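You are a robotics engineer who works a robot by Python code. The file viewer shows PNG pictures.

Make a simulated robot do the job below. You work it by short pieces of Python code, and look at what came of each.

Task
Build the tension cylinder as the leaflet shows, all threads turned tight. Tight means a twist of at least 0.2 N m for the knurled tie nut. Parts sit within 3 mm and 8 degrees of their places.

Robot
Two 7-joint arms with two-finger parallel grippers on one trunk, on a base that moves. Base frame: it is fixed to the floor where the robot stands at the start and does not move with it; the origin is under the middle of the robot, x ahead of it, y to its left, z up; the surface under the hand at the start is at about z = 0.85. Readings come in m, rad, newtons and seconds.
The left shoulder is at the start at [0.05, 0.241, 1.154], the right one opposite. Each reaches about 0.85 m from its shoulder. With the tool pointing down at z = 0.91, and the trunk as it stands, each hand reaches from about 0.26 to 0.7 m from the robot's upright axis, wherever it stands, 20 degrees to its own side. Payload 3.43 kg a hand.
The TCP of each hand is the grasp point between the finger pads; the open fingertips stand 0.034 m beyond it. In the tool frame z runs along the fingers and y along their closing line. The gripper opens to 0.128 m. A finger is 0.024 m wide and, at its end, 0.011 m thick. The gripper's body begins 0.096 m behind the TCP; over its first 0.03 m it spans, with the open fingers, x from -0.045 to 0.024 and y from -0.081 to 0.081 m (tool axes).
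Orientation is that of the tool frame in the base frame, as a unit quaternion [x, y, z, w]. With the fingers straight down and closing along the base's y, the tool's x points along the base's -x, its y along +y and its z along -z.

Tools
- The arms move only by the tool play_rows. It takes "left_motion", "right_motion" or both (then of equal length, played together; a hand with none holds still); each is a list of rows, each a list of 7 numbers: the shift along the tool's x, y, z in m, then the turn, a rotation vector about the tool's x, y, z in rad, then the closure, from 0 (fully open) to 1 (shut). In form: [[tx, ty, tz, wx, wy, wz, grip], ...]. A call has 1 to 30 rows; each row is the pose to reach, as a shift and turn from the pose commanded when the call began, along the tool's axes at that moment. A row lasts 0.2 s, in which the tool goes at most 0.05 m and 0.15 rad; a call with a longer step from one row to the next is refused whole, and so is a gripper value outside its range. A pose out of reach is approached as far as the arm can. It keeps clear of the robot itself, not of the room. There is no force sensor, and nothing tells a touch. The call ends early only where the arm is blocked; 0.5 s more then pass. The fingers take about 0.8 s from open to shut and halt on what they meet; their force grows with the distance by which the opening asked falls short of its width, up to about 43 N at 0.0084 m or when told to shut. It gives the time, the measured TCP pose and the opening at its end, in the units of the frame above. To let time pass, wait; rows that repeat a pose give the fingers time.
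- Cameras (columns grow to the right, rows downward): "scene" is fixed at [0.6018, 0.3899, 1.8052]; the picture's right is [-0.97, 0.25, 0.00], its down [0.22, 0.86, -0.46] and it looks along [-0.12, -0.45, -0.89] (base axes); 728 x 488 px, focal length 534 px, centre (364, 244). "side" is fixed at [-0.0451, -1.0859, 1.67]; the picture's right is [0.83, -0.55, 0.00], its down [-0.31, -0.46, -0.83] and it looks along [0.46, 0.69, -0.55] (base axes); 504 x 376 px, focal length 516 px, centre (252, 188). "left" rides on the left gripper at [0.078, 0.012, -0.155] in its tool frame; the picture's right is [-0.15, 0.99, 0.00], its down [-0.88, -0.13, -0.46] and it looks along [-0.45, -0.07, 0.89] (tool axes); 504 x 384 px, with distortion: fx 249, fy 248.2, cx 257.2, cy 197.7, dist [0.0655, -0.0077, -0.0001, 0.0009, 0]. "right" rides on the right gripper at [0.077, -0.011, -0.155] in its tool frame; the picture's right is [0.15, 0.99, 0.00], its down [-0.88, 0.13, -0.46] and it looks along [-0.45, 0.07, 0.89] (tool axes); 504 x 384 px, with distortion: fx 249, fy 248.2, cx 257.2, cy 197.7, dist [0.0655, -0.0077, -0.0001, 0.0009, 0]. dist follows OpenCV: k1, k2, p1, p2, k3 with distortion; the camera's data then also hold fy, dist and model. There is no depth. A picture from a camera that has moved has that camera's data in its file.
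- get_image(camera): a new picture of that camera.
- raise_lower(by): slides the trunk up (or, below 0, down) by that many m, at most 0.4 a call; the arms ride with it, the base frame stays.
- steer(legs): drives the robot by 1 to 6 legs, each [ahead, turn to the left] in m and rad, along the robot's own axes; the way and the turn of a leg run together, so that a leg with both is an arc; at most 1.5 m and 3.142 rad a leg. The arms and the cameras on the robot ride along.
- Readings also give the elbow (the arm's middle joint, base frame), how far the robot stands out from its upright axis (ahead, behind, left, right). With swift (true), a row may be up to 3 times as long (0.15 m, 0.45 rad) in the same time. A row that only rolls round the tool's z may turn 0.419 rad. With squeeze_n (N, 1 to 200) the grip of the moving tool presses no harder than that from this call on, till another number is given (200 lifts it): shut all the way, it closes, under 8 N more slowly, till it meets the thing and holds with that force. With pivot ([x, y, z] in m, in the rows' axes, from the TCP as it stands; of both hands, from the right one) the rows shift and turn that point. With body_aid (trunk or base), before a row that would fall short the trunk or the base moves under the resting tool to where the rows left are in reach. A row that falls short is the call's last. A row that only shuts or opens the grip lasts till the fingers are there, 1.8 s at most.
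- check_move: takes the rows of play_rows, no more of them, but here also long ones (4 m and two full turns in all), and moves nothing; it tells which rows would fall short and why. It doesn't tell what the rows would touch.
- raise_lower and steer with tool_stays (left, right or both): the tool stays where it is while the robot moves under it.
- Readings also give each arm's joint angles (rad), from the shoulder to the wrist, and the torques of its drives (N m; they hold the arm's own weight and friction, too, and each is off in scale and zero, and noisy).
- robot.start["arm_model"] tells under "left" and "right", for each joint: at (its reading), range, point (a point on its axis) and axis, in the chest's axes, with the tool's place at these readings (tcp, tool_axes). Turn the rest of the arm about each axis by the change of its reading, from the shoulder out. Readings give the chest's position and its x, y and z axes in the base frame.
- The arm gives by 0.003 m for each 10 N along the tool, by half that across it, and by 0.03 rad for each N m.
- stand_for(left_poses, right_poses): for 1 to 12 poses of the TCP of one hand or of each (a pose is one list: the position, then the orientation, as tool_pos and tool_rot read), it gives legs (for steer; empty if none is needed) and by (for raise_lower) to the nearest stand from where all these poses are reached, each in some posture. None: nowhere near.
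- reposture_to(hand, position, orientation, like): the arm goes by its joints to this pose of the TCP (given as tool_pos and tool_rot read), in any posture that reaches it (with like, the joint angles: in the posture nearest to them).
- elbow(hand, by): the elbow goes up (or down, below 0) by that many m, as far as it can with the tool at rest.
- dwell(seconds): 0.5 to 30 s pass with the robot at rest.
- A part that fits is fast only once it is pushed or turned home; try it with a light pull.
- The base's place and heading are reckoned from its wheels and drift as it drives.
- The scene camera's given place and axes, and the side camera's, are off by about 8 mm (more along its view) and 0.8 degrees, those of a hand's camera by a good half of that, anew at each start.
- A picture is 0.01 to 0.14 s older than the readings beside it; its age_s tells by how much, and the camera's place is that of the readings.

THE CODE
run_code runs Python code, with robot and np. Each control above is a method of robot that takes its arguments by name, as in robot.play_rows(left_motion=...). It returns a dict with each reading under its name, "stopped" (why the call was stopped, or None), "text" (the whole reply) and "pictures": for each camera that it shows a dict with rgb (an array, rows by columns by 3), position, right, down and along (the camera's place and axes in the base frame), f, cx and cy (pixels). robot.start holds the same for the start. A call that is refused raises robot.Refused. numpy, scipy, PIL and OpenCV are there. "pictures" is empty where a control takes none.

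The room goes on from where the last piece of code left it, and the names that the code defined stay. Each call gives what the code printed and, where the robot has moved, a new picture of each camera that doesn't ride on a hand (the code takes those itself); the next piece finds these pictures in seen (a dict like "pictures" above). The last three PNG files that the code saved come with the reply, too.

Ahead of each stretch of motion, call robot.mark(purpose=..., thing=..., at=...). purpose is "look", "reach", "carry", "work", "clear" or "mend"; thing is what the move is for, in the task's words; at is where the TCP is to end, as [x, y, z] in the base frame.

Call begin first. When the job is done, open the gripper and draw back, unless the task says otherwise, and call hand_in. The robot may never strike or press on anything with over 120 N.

Request:
begin()

```text
The code runs in /workdir/runs/start0.
t: 0.0
left_tool_pos: [0.4027, 0.1775, 1.1393]
left_tool_rot: [0.0, 1.0, -0.001, 0.0]
left_gripper_width: 0.128
left_joint angles: [2.033, 0.7, -1.442, 1.749, 2.018, -1.909, 1.15]
left_joint torques: [12.42, -0.53, 5.3, -0.36, -0.14, -0.08, 0.19]
left_elbow: [0.2706, 0.4255, 1.2679]
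right_tool_pos: [0.4247, -0.1162, 1.1609]
right_tool_rot: [0.001, 1.0, 0.001, 0.001]
right_gripper_width: 0.128
right_joint angles: [2.032, 0.48, -1.408, 1.55, -1.145, 1.932, -1.957]
right_joint torques: [12.98, -0.29, 5.06, -2.27, -0.01, 0.03, 0.06]
right_elbow: [0.3025, -0.3649, 1.2798]
trunk travel left (down, up): [-0.325, 0.076]
robot x, y, heading: [-0.0011, -0.0004, -0.002]
stands out: [0.47, 0.28, 0.49, 0.432]
chest position: [-0.0002, 0.0001, 1.1536]
chest axes: [[1.0, 0.0, 0.0], [0.0, 1.0, 0.0], [0.0, 0.0, 1.0]]
at 0 s; pictures: scene, side
```

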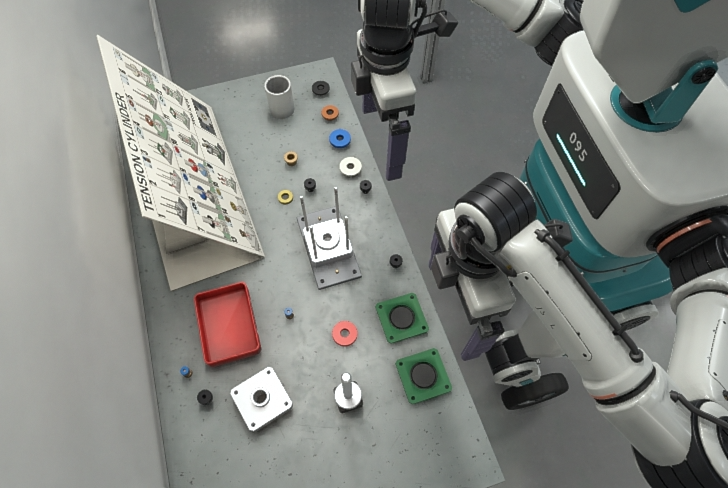

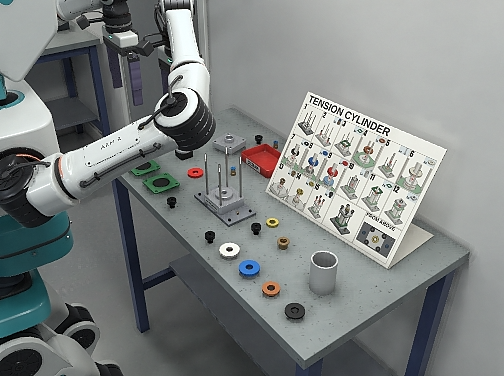

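```python
from PIL import Image
import cv2, json
print(robot.start.keys())
print(robot.start['arm_model'])
P={}
for c in ['scene','side','left','right']:
    r=robot.get_image(camera=c)
    P[c]=r['pictures'][c]
    print(c,{k:v for k,v in P[c].items() if k!='rgb'})
def save(a,name,scale=1,box=None):
    im=Image.fromarray(np.asarray(a,dtype=np.uint8))
    if box: im=im.crop(box)
    if scale!=1: im=im.resize((int(im.width*scale),int(im.height*scale)),Image.BICUBIC)
    im.save(name)
save(P['left']['rgb'],'l.png',2)
save(P['right']['rgb'],'r.png',2)
save(P['side']['rgb'],'s.png',5,(260,85,460,275))
```

```text
dict_keys(['stopped', 'text', 't', 'left_tool_pos', 'left_tool_rot', 'left_gripper_width', 'left_joint angles', 'left_joint torques', 'left_elbow', 'right_tool_pos', 'right_tool_rot', 'right_gripper_width', 'right_joint angles', 'right_joint torques', 'right_elbow', 'trunk travel left (down, up)', 'robot x, y, heading', 'stands out', 'chest position', 'chest axes', 'pictures', 'arm_model'])
{'left': {'at': [2.03261, 0.69953, -1.44129, 1.74882, 2.0183, -1.90922, 1.15104], 'range': [[-1.15192, 2.96706], [-0.40143, 2.56563], [-2.56563, 2.56563], [0.03491, 2.51327], [-2.86234, 2.86234], [-2.00713, 2.00713], [-3.00197, 3.00197]], 'point': [[0.05, 0.1768, 0.0], [0.05, 0.2412, 0.0], [0.1137, 0.301, 0.0317], [0.2726, 0.4256, 0.1137], [0.3249, 0.3529, 0.1538], [0.4034, 0.1774, 0.2218], [0.4033, 0.1772, 0.1668]], 'axis': [[0.0, -1.0, 0.0], [-0.4455, 0.0, 0.8953], [-0.685, -0.6439, -0.3409], [0.5162, -0.0987, -0.8508], [-0.3848, 0.8607, -0.3334], [-0.9132, -0.4075, 0.0019], [0.0012, 0.002, 1.0]], 'slides': [False, False, False, False, False, False, False], 'tcp': [0.4031, 0.1769, -0.0142], 'tool_axes': [[-1.0, 0.0, 0.0012], [0.0, 1.0, -0.002], [-0.0012, -0.002, -1.0]]}, 'right':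 {'at': [2.03139, 0.47927, -1.40848, 1.55055, -1.14424, 1.9319, -1.95599], 'range': [[-1.15192, 2.96706], [-0.40143, 2.56563], [-2.56563, 2.56563], [0.03491, 2.51327], [-2.86234, 2.86234], [-2.00713, 2.00713], [-3.00197, 3.00197]], 'point': [[0.05, -0.1767, 0.0], [0.05, -0.2411, 0.0], [0.1239, -0.284, 0.0367], [0.3031, -0.3666, 0.1292], [0.3526, -0.293, 0.171], [0.4244, -0.1164, 0.2435], [0.4245, -0.1163, 0.1885]], 'axis': [[0.0, -1.0, 0.0], [0.4445, 0.0, -0.8958], [0.7948, -0.4612, 0.3944], [-0.5054, -0.1435, 0.8508], [0.3518, 0.8661, 0.355], [-0.9264, 0.3766, -0.0006], [0.0013, 0.0016, -1.0]], 'slides': [False, False, False, False, False, False, False], 'tcp': [0.4247, -0.116, 0.0075], 'tool_axes': [[-1.0, 0.001, -0.0013], [0.001, 1.0, 0.0016], [0.0013, 0.0016, -1.0]]}}
scene {'position': array([0.6018, 0.3899, 1.8052]), 'right': array([-0.9685,  0.2489,  0.    ]), 'down': array([ 0.2204,  0.858 , -0.464 ]), 'along': array([-0.1155, -0.4494, -0.8858]), 'f': 534.1, 'cx': 364.0, 'cy': 244.0, 'age_s': 0.022}
side {'position': array([-0.0451, -1.0859,  1.67  ]), 'right': array([ 0.832 , -0.5548,  0.    ]), 'down': array([-0.3053, -0.4578, -0.835 ]), 'along': array([ 0.4633,  0.6947, -0.5502]), 'f': 516.5, 'cx': 252.0, 'cy': 188.0, 'age_s': 0.047}
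left {'position': array([0.3257, 0.1866, 1.2952]), 'right': array([ 0.1457,  0.9893, -0.0026]), 'down': array([ 0.8816, -0.1286,  0.4543]), 'along': array([ 0.4491, -0.0684, -0.8909]), 'f': 249.0, 'cx': 257.2, 'cy': 197.7, 'fy': 248.2, 'dist': array([ 0.0655, -0.0077, -0.0001,  0.0009,  0.    ]), 'model': 'radial', 'age_s': 0.035}
right {'position': array([ 0.3467, -0.1262,  1.3163]), 'right': array([-0.1454,  0.9894,  0.001 ]), 'down': array([0.8808, 0.1291, 0.4556]), 'along': array([ 0.4506,  0.0671, -0.8902]), 'f': 249.0, 'cx': 257.2, 'cy': 197.7, 'fy': 248.2, 'dist': array([ 0.0655, -0.0077, -0.0001,  0.0009,  0.    ]), 'model': 'radial', 'age_s': 0.045}
at 0 s; pictures: l.png, r.png, s.png
```

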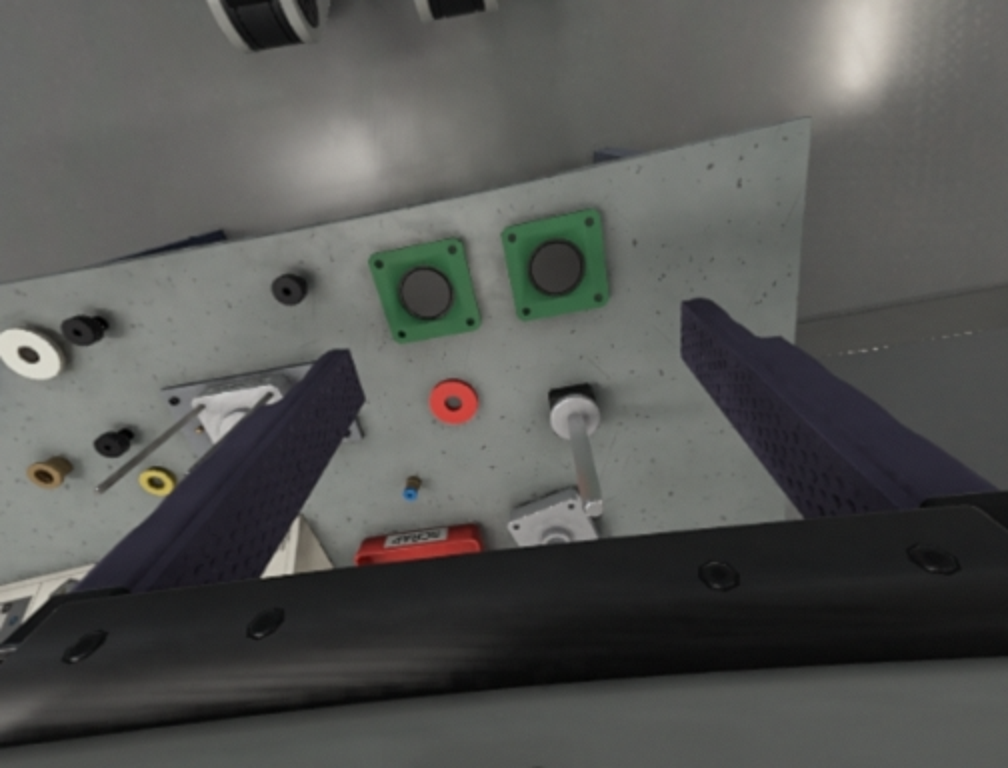

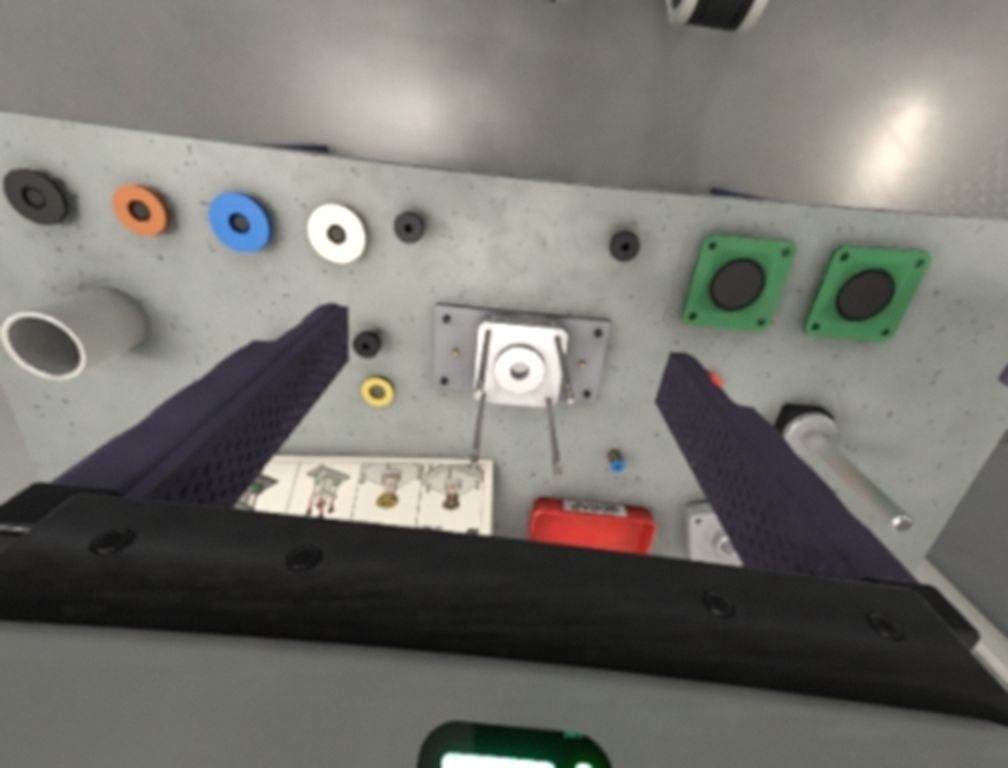

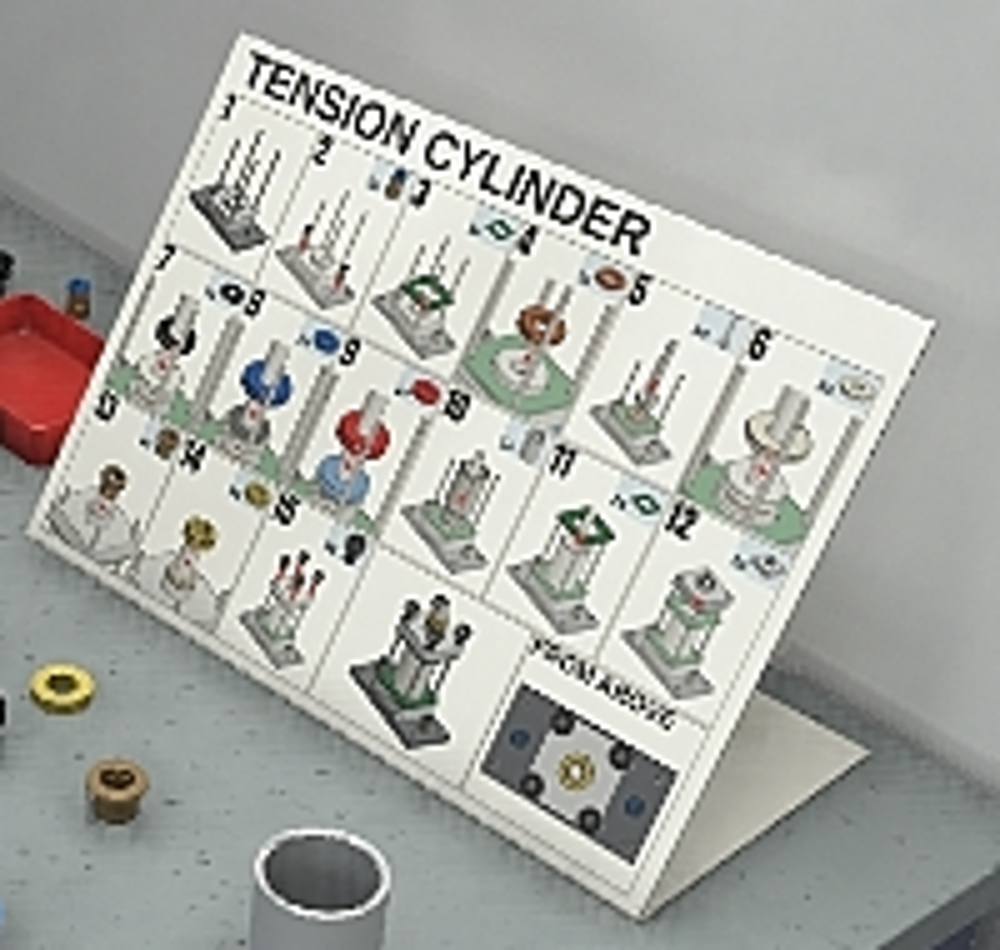

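```python
def avg(c,n=6):
    ps=[robot.get_image(camera=c)['pictures'][c] for i in range(n)]
    p=dict(ps[-1]); p['rgb']=np.mean([q['rgb'].astype(float) for q in ps],0).round().astype(np.uint8)
    return p
for c in ['scene','side','left','right']: P[c]=avg(c,8)
save(P['scene']['rgb'],'a.png',4,(160,250,480,450))
save(P['scene']['rgb'],'b.png',5,(250,60,420,300))
src=np.float32([[97.5,36],[218,103],[264,256],[143,216]])
H=cv2.getPerspectiveTransform(np.float32([[97.5,36],[143,216],[264,256],[218,103]]),np.float32([[1400,0],[0,0],[0,1000],[1400,1000]]))
save(cv2.warpPerspective(P['scene']['rgb'],H,(1400,1000),flags=cv2.INTER_CUBIC),'c.png')
```

```text
at 0 s; pictures: a.png, b.png, c.png
```

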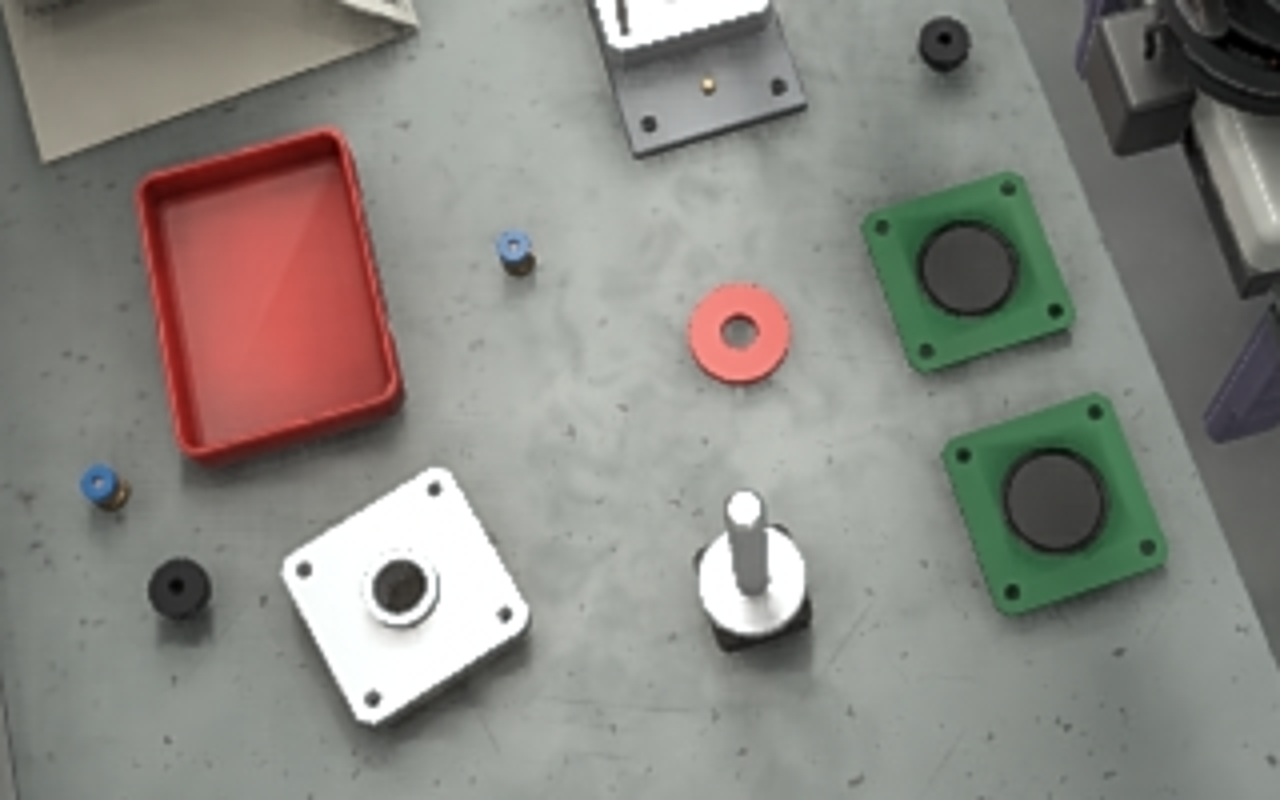

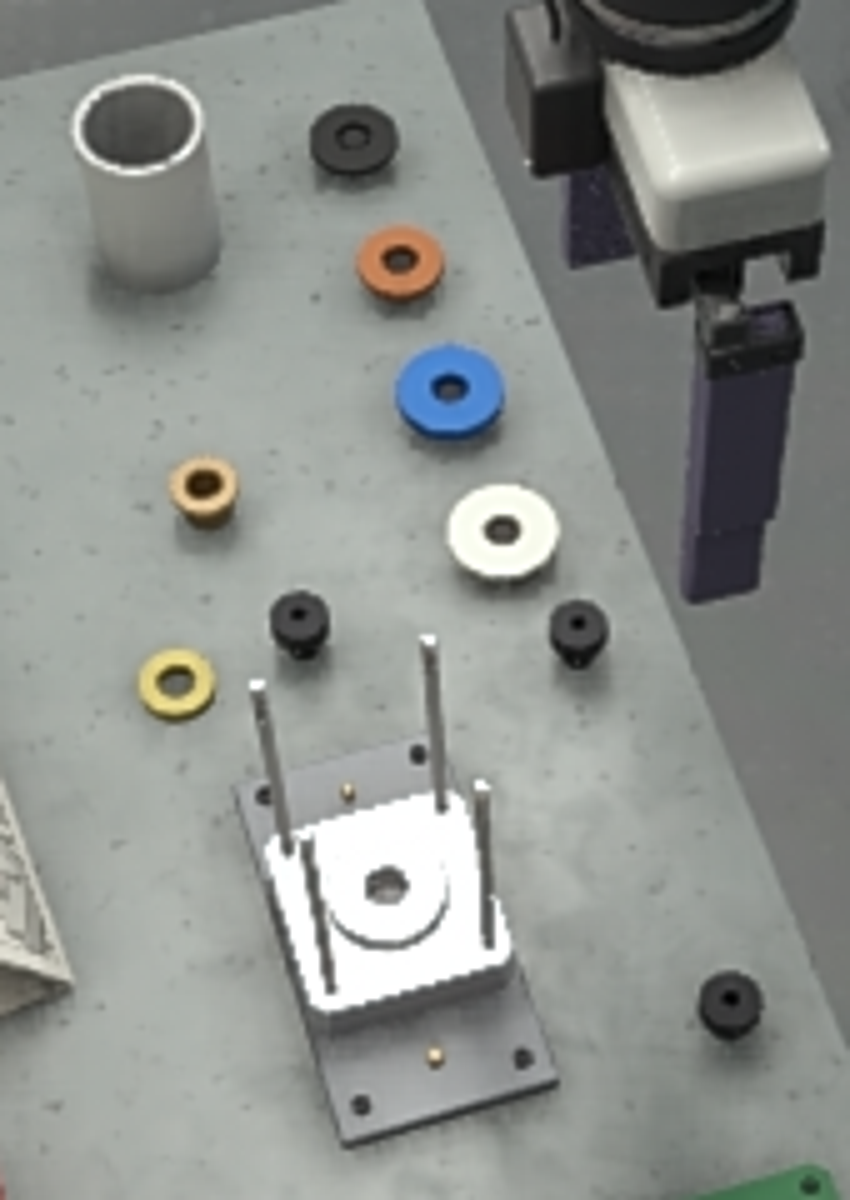

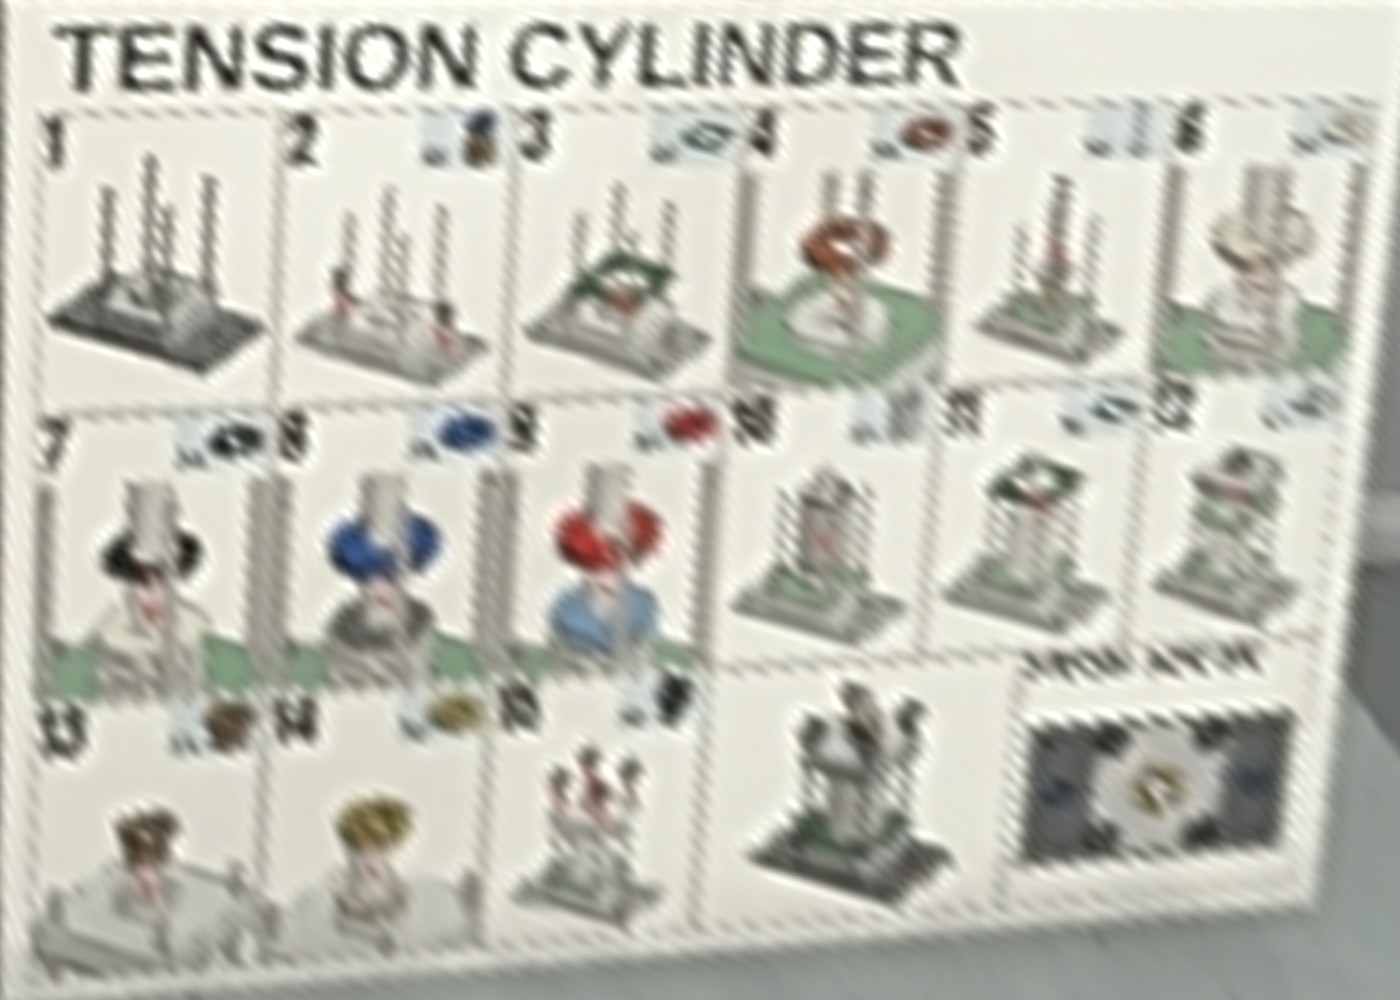

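```python
import pickle
P0={k:dict(v) for k,v in P.items()}
pickle.dump(P0,open('P0.pkl','wb'))
def grid(a,name,box,scale,step=10):
    from PIL import ImageDraw
    im=Image.fromarray(np.asarray(a,dtype=np.uint8)).crop(box)
    im=im.resize((int(im.width*scale),int(im.height*scale)),Image.BICUBIC)
    d=ImageDraw.Draw(im)
    for x in range((box[0]//step+1)*step,box[2],step):
        X=(x-box[0]+0.5)*scale; d.line([(X,0),(X,8)],fill=(255,255,0)); d.text((X+2,8),str(x),fill=(255,255,0))
    for y in range((box[1]//step+1)*step,box[3],step):
        Y=(y-box[1]+0.5)*scale; d.line([(0,Y),(8,Y)],fill=(255,255,0)); d.text((10,Y-5),str(y),fill=(255,255,0))
    im.save(name)
grid(P['side']['rgb'],'a.png',(120,120,290,240),8)
grid(P['side']['rgb'],'b.png',(190,210,350,330),8)
H=cv2.getPerspectiveTransform(np.float32([[308,91.5],[447,148.5],[388.5,268],[265,191.5]]),np.float32([[0,0],[1400,0],[1400,1000],[0,1000]]))
save(cv2.warpPerspective(P['side']['rgb'],H,(1400,1000),flags=cv2.INTER_CUBIC),'c.png')
```

```text
at 0 s; pictures: a.png, b.png, c.png
```

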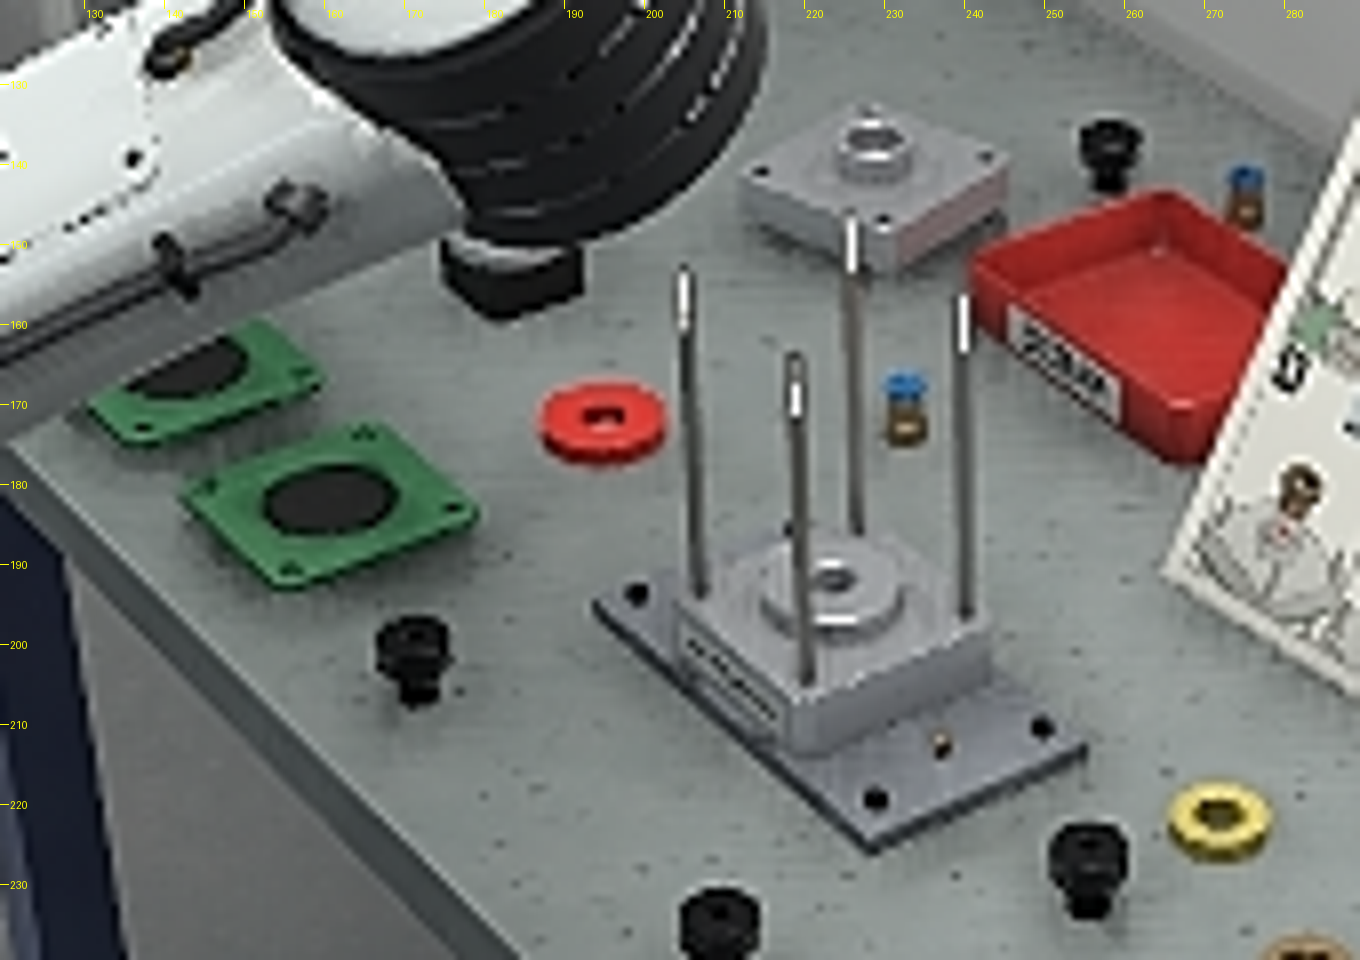

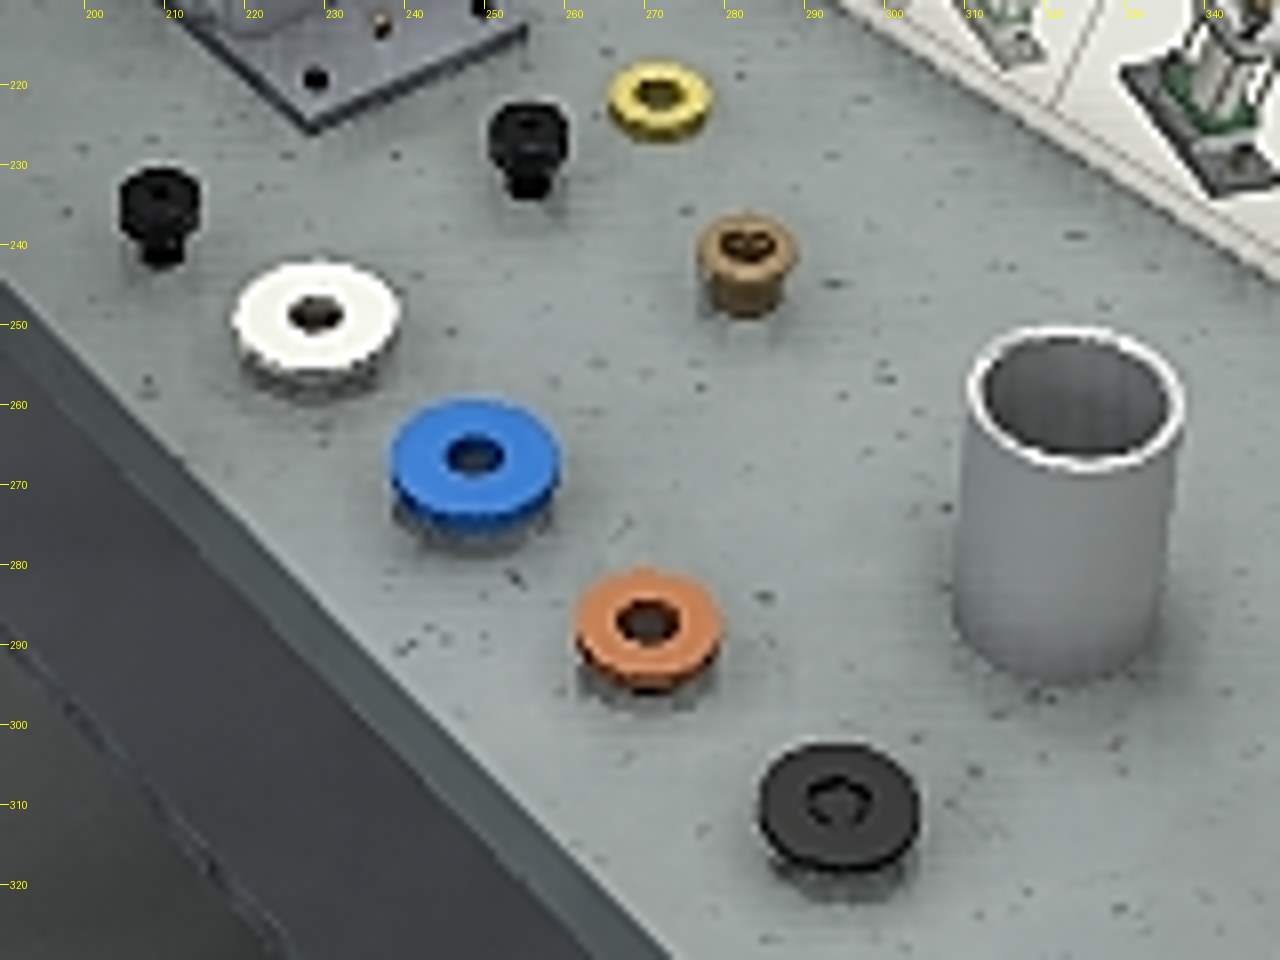

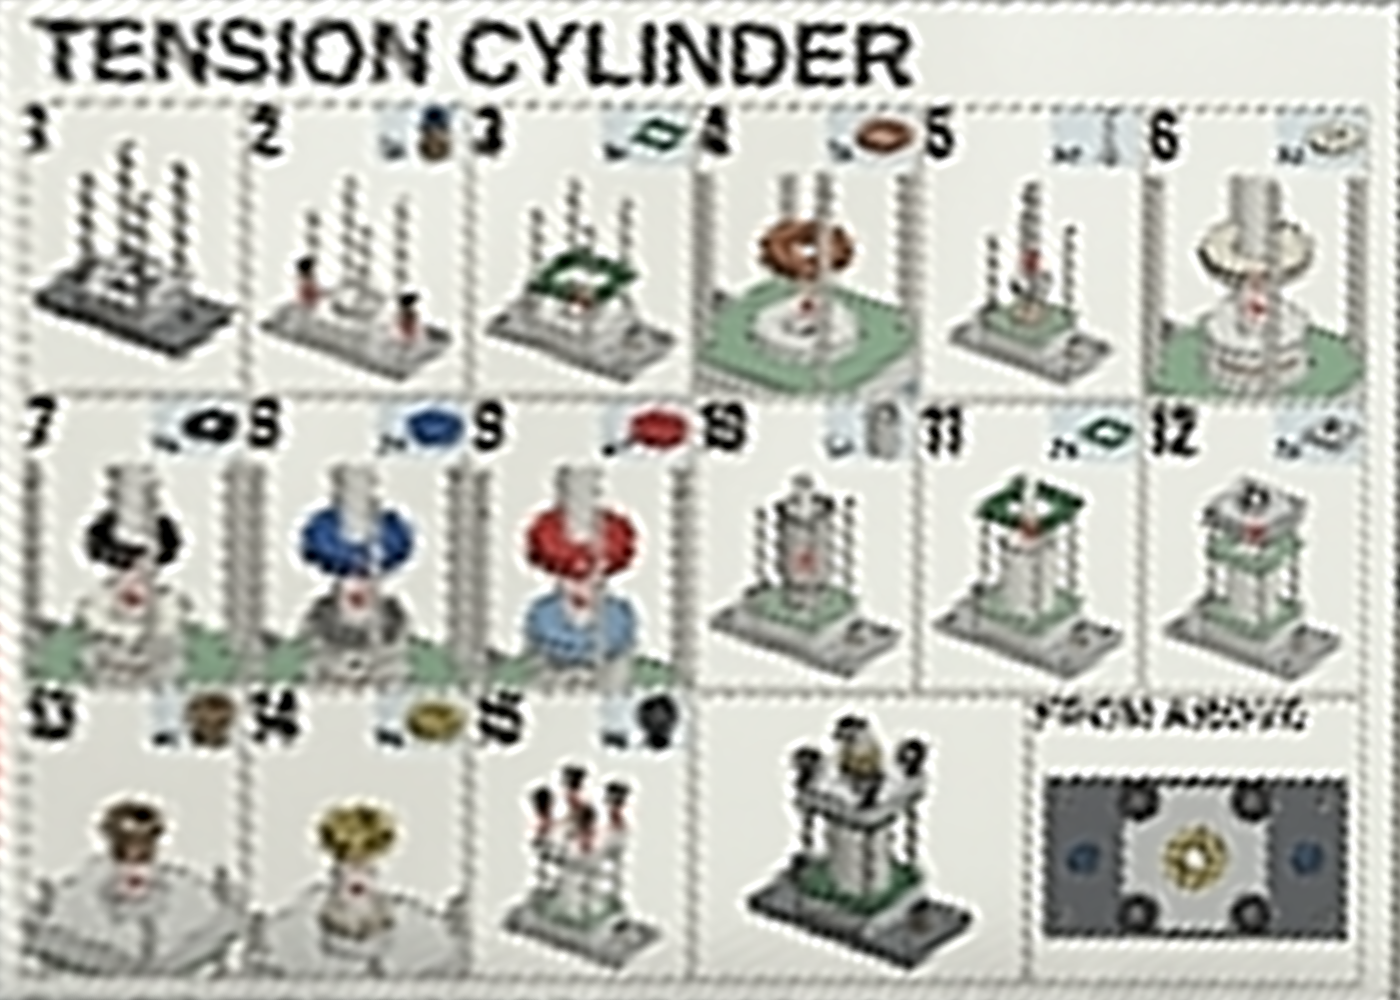

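```python
grid(P['right']['rgb'],'a.png',(0,70,240,220),6)
grid(P['right']['rgb'],'b.png',(200,100,480,290),5)
grid(P['left']['rgb'],'c.png',(120,90,330,290),6)
```

```text
at 0 s; pictures: a.png, b.png, c.png
```

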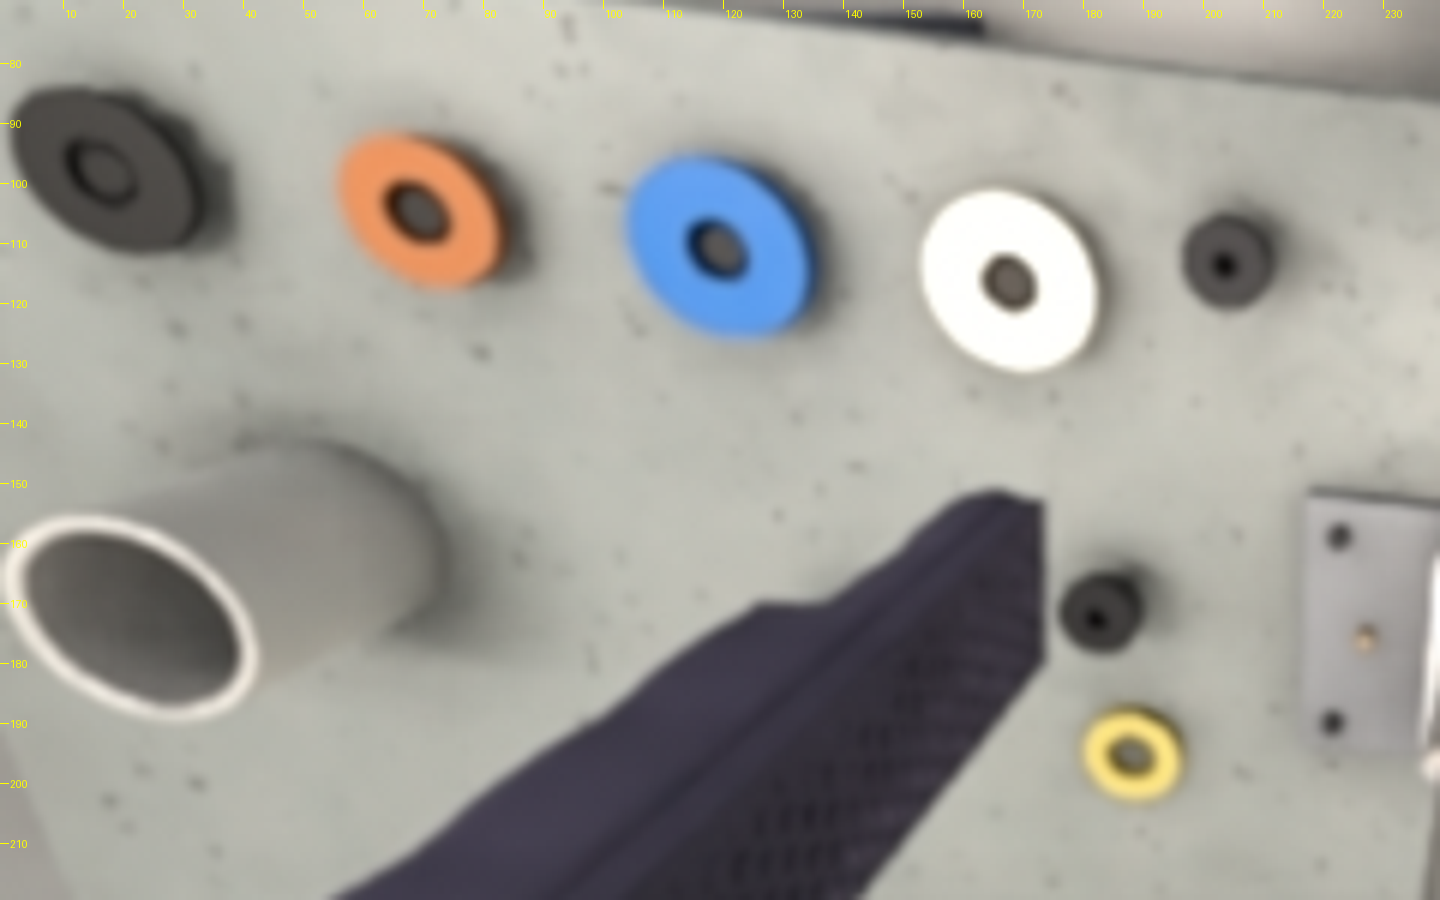

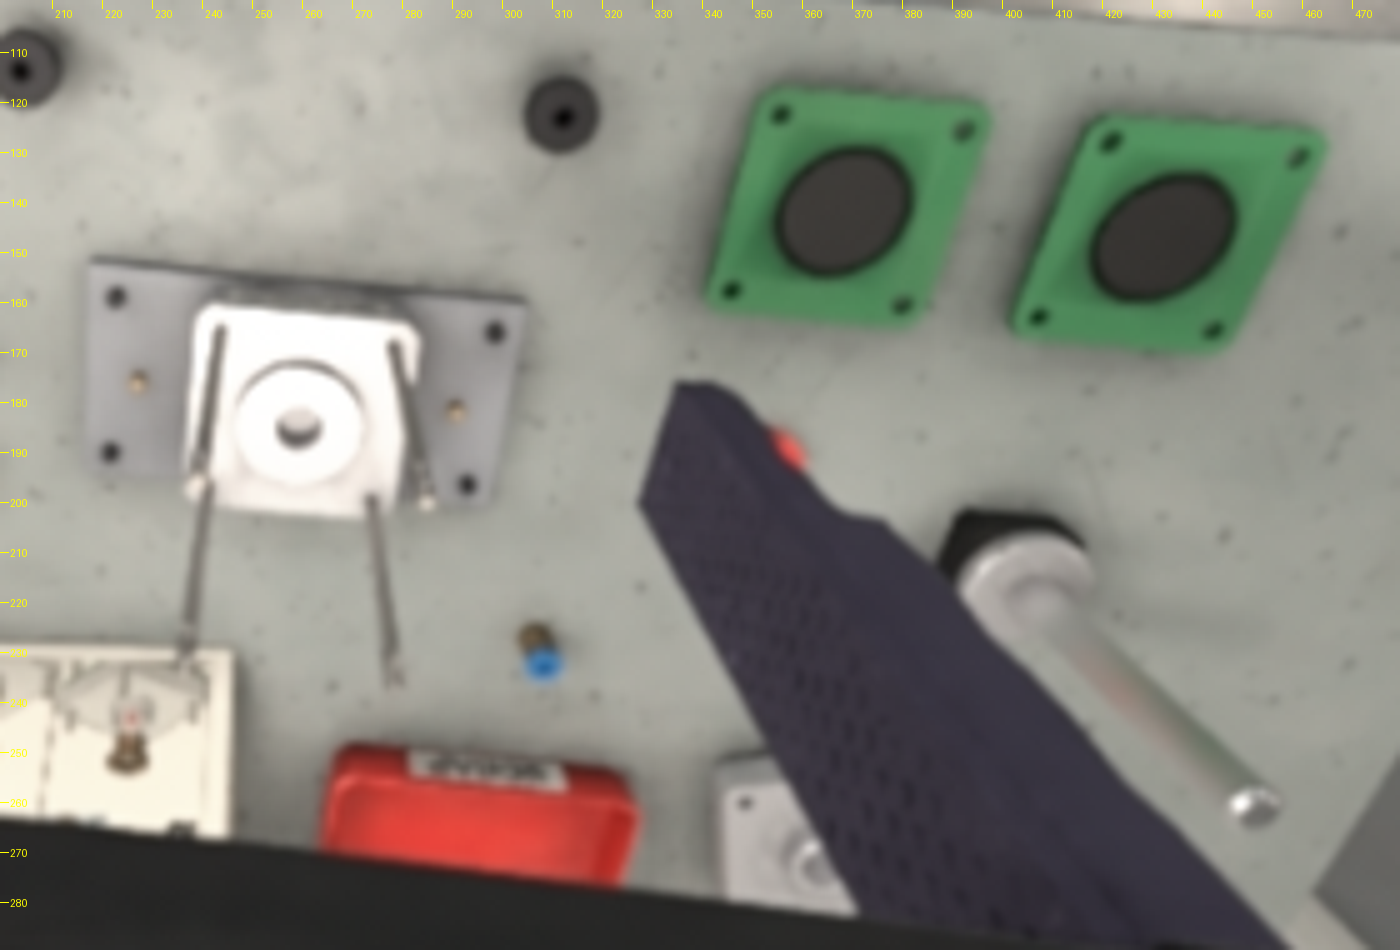

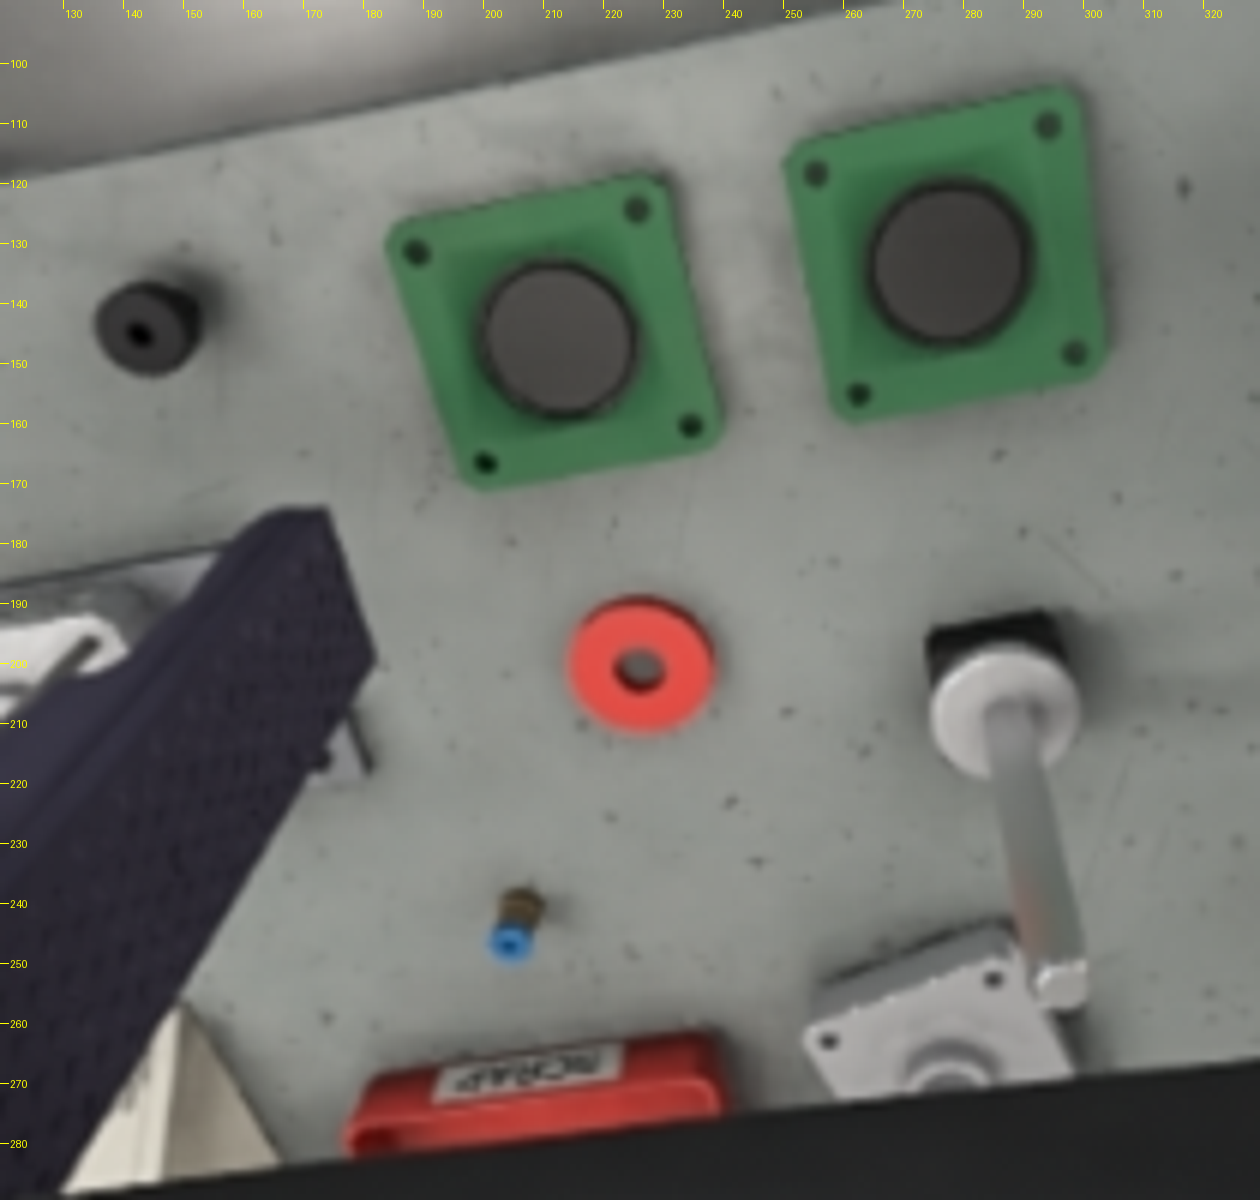

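```python
lib = r'''
import numpy as np, cv2
from PIL import Image, ImageDraw
from scipy.spatial.transform import Rotation as Rot
from scipy.optimize import least_squares
def camR(p):
    M=np.array([p['right'],p['down'],p['along']],float).T
    U,S,Vt=np.linalg.svd(M); return U@Vt
def proj_cam(p,Xc):
    Xc=np.atleast_2d(Xc); x=Xc[:,0]/Xc[:,2]; y=Xc[:,1]/Xc[:,2]
    if 'dist' in p:
        k1,k2,p1,p2,k3=p['dist']; r2=x*x+y*y; s=1+k1*r2+k2*r2*r2
        x,y=x*s+2*p1*x*y+p2*(r2+2*x*x), y*s+p1*(r2+2*y*y)+2*p2*x*y
    return np.c_[p['f']*x+p['cx'],p.get('fy',p['f'])*y+p['cy']]
def campose(p,d=None):
    R=camR(p); c=np.array(p['position'],float)
    if d is not None:
        c=c+R@d[:3]; R=R@Rot.from_rotvec(d[3:6]).as_matrix()
    return R,c
def unproj(p,uv):
    uv=np.atleast_2d(np.array(uv,float))
    xd=(uv[:,0]-p['cx'])/p['f']; yd=(uv[:,1]-p['cy'])/p.get('fy',p['f'])
    x,y=xd.copy(),yd.copy()
    if 'dist' in p:
        k1,k2,p1,p2,k3=p['dist']
        for i in range(20):
            r2=x*x+y*y; s=1+k1*r2+k2*r2*r2
            x,y=(xd-2*p1*x*y-p2*(r2+2*x*x))/s,(yd-p1*(r2+2*y*y)-2*p2*x*y)/s
    return np.c_[x,y,np.ones_like(x)]
'''
open('lib.py','w').write(lib); exec(lib)
def Z(box,s): return lambda X,Y:(box[0]+X/s-0.5,box[1]+Y/s-0.5)
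sb=Z((250,60),5); sa=Z((160,250),4); da=Z((120,120),8); db=Z((190,210),8); ra=Z((0,70),6); rb=Z((200,100),5); lc=Z((120,90),6)
obs0={
'scene':dict(tube=sb(139,124),black=sb(354,137),orange=sb(400,260),blue=sb(450,388),white=sb(503,530),bush=sb(204,485),nutA=sb(299,614),nutB=sb(577,623),nutC=sb(730,997),yellow=sb(176,681),
 t_fr=sb(257,686),t_nr=sb(429,640),t_nl=sb(481,786),t_fl=sb(308,838),b_fr=sb(288,850),b_nr=sb(441,808),b_nl=sb(489,943),b_fl=sb(330,990),
 h_fr=sb(264,796),h_nr=sb(418,754),h_nl=sb(522,1058),h_fl=sb(361,1105),s_r=sb(348,791),s_l=sb(435,1055),ctr=sb(386,885),
 fit1=sa(513,245),fit2=sa(98,483),nutD=sa(176,585),c_nr=sa(434,488),c_fr=sa(304,569),c_fl=sa(372,698),c_nl=sa(505,613),cap=sa(400,585),red=sa(739,331),rod=sa(745,508),
 g1_nr=sa(1008,188),g1_fr=sa(881,227),g1_fl=sa(926,351),g1_nl=sa(1055,310),g2_nr=sa(1095,411),g2_fr=sa(963,455),g2_fl=sa(1012,592),g2_nl=sa(1147,547)),
'side':dict(c_nl=da(762,171),c_nr=da(883,219),c_fr=da(986,156),cap=da(873,138),nutD=da(1110,133),fit2=da(1246,175),fit1=da(905,382),red=da(603,414),
 g1_nl=da(207,486),g1_nr=da(289,570),g1_fr=da(455,507),g1_fl=da(364,432),g2_nr=da(142,428),g2_fr=da(303,372),
 t_nl=da(684,270),t_nr=da(795,355),t_fl=da(851,218),t_fr=da(964,295),b_nl=da(700,593),b_nr=da(807,683),b_fl=da(857,533),b_fr=da(966,615),
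 h_nl=da(637,594),h_nr=da(876,799),h_fr=da(1042,727),s_r=da(941,738),ctr=da(832,577),nutC=da(412,636),
 white=db(315,314),blue=db(475,455),orange=db(648,622),black=db(839,800),bush=db(747,244),tube=db(1076,397),yellow=db(660,94),nutA=db(528,124),nutB=db(160,192)),
'right':dict(black=ra(102,172),orange=ra(417,211),blue=ra(717,248),white=ra(1009,282),nutB=ra(1224,265),nutA=ra(1095,619),yellow=ra(1132,756),tube=ra(130,617),
 h_nr=rb(116,296),h_fr=rb(110,452),h_nl=rb(495,332),h_fl=rb(467,485),s_r=rb(138,382),s_l=rb(456,411),ctr=rb(298,427),nutC=rb(563,117),t_nr=rb(197,484),t_nl=rb(427,501),b_nr=rb(221,330),b_nl=rb(395,346),b_fl=rb(372,500),t_fl=rb(394,678),
 fit1=rb(543,665),g1_nr=rb(781,114),g1_nl=rb(964,131),g1_fl=rb(903,305),g1_fr=rb(731,290),g2_nr=rb(1111,141),g2_nl=rb(1298,157),g2_fl=rb(1214,330),g2_fr=rb(1038,317),rod=rb(1255,806),c_nr=rb(745,803)),
'left':dict(nutC=lc(140,334),g1_nr=lc(416,252),g1_nl=lc(637,209),g1_fl=lc(691,426),g1_fr=lc(485,463),g2_nr=lc(816,174),g2_nl=lc(1048,125),g2_fl=lc(1075,353),g2_fr=lc(859,394),red=lc(639,669),fit1=lc(509,945),rod=lc(1061,986),c_nr=lc(828,1041),c_nl=lc(993,979))}
names=sorted({k for o in obs0.values() for k in o})
cams=list(obs0)
def tri(name,D=None):
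    A=np.zeros((3,3)); b=np.zeros(3)
    for c in cams:
        if name in obs0[c]:
            R,o=campose(P0[c],None if D is None else D[c]); d=R@unproj(P0[c],obs0[c][name])[0]; d/=np.linalg.norm(d)
            M=np.eye(3)-np.outer(d,d); A+=M; b+=M@o
    return np.linalg.solve(A,b) if np.linalg.cond(A)<1e4 else None
names=[n for n in names if tri(n) is not None]
X0=np.array([tri(n) for n in names])
def res(x):
    D=x[:24].reshape(4,6); X=x[24:].reshape(-1,3); r=[]
    for i,c in enumerate(cams):
        R,o=campose(P0[c],D[i]); ids=[j for j,n in enumerate(names) if n in obs0[c]]
        r.append(((proj_cam(P0[c],(X[ids]-o)@R)-np.array([obs0[c][names[j]] for j in ids]))/0.3).ravel())
        s=(0.005,0.008) if i<2 else (0.003,0.005)
        r.append(D[i,:3]/s[0]); r.append(D[i,3:]/s[1])
    ix=names.index
    for grp in (['h_nr','h_nl','h_fr','h_fl'],['g1_nr','g1_nl','g1_fr','g1_fl','g2_nr','g2_nl','g2_fr','g2_fl'],['nutA','nutB','nutC','nutD'],['fit1','fit2']):
        z=X[[ix(n) for n in grp],2]; r.append((z-z.mean())/0.0003)
    return np.concatenate(r)
s=least_squares(res,np.r_[np.zeros(24),X0.ravel()],loss='soft_l1')
np.set_printoptions(precision=4,suppress=True,linewidth=160)
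D0=dict(zip(cams,s.x[:24].reshape(4,6))); print(D0); print(np.std(res(s.x)))
L=dict(zip(names,s.x[24:].reshape(-1,3)))
for n in names: print(n,L[n])
```

```text
{'scene': array([ 0.0047, -0.0013, -0.0165, -0.0066,  0.0136,  0.0077]), 'side': array([ 0.0012,  0.0016,  0.0033, -0.0043,  0.0047, -0.0006]), 'right': array([-0.0002,  0.0003, -0.0018,  0.002 , -0.0021, -0.0015]), 'left': array([-0.0005, -0.0001,  0.0043, -0.0018, -0.0011, -0.002 ])}
0.46389592581765743
b_fl [ 0.5638 -0.0621  0.8838]
b_fr [ 0.5662 -0.1267  0.8848]
b_nl [ 0.4991 -0.0654  0.8849]
b_nr [ 0.5026 -0.1295  0.8844]
black [ 0.4526 -0.5094  0.862 ]
blue [ 0.4447 -0.3501  0.8652]
bush [ 0.5623 -0.3222  0.8702]
c_fr [0.7548 0.1513 0.8775]
c_nl [0.6745 0.1921 0.8764]
c_nr [0.694  0.1311 0.877 ]
cap [0.7144 0.1716 0.8886]
ctr [ 0.5327 -0.096   0.8949]
fit1 [0.6382 0.0268 0.8727]
fit2 [0.838  0.0889 0.8726]
g1_fl [0.4643 0.1232 0.8622]
g1_fr [0.4676 0.059  0.8621]
g1_nl [0.4004 0.1199 0.8622]
g1_nr [0.4032 0.0558 0.8621]
g2_fl [0.4586 0.238  0.8622]
g2_fr [0.4621 0.174  0.8622]
g2_nl [0.3948 0.2349 0.8622]
g2_nr [0.3977 0.1706 0.8622]
h_fl [ 0.5625 -0.0214  0.8618]
h_fr [ 0.5694 -0.1672  0.8617]
h_nl [ 0.4964 -0.0247  0.8617]
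h_nr [ 0.5033 -0.1703  0.8617]
nutA [ 0.5371 -0.2423  0.8754]
nutB [ 0.4246 -0.2074  0.8753]
nutC [ 0.4126 -0.0223  0.8754]
nutD [0.8097 0.1432 0.8754]
orange [ 0.4487 -0.43    0.8629]
red [0.5452 0.0902 0.8585]
rod [0.5684 0.2061 1.0077]
s_l [ 0.5296 -0.0333  0.865 ]
s_r [ 0.5356 -0.1585  0.8655]
t_fl [ 0.5628 -0.0624  1.0052]
t_fr [ 0.5669 -0.1264  1.0076]
t_nl [ 0.4997 -0.0651  1.0086]
t_nr [ 0.5032 -0.1293  1.0085]
tube [ 0.5528 -0.4785  0.9285]
white [ 0.441  -0.2704  0.8633]
yellow [ 0.5938 -0.2341  0.858 ]
at 0 s; pictures: none, as the robot has not moved
```

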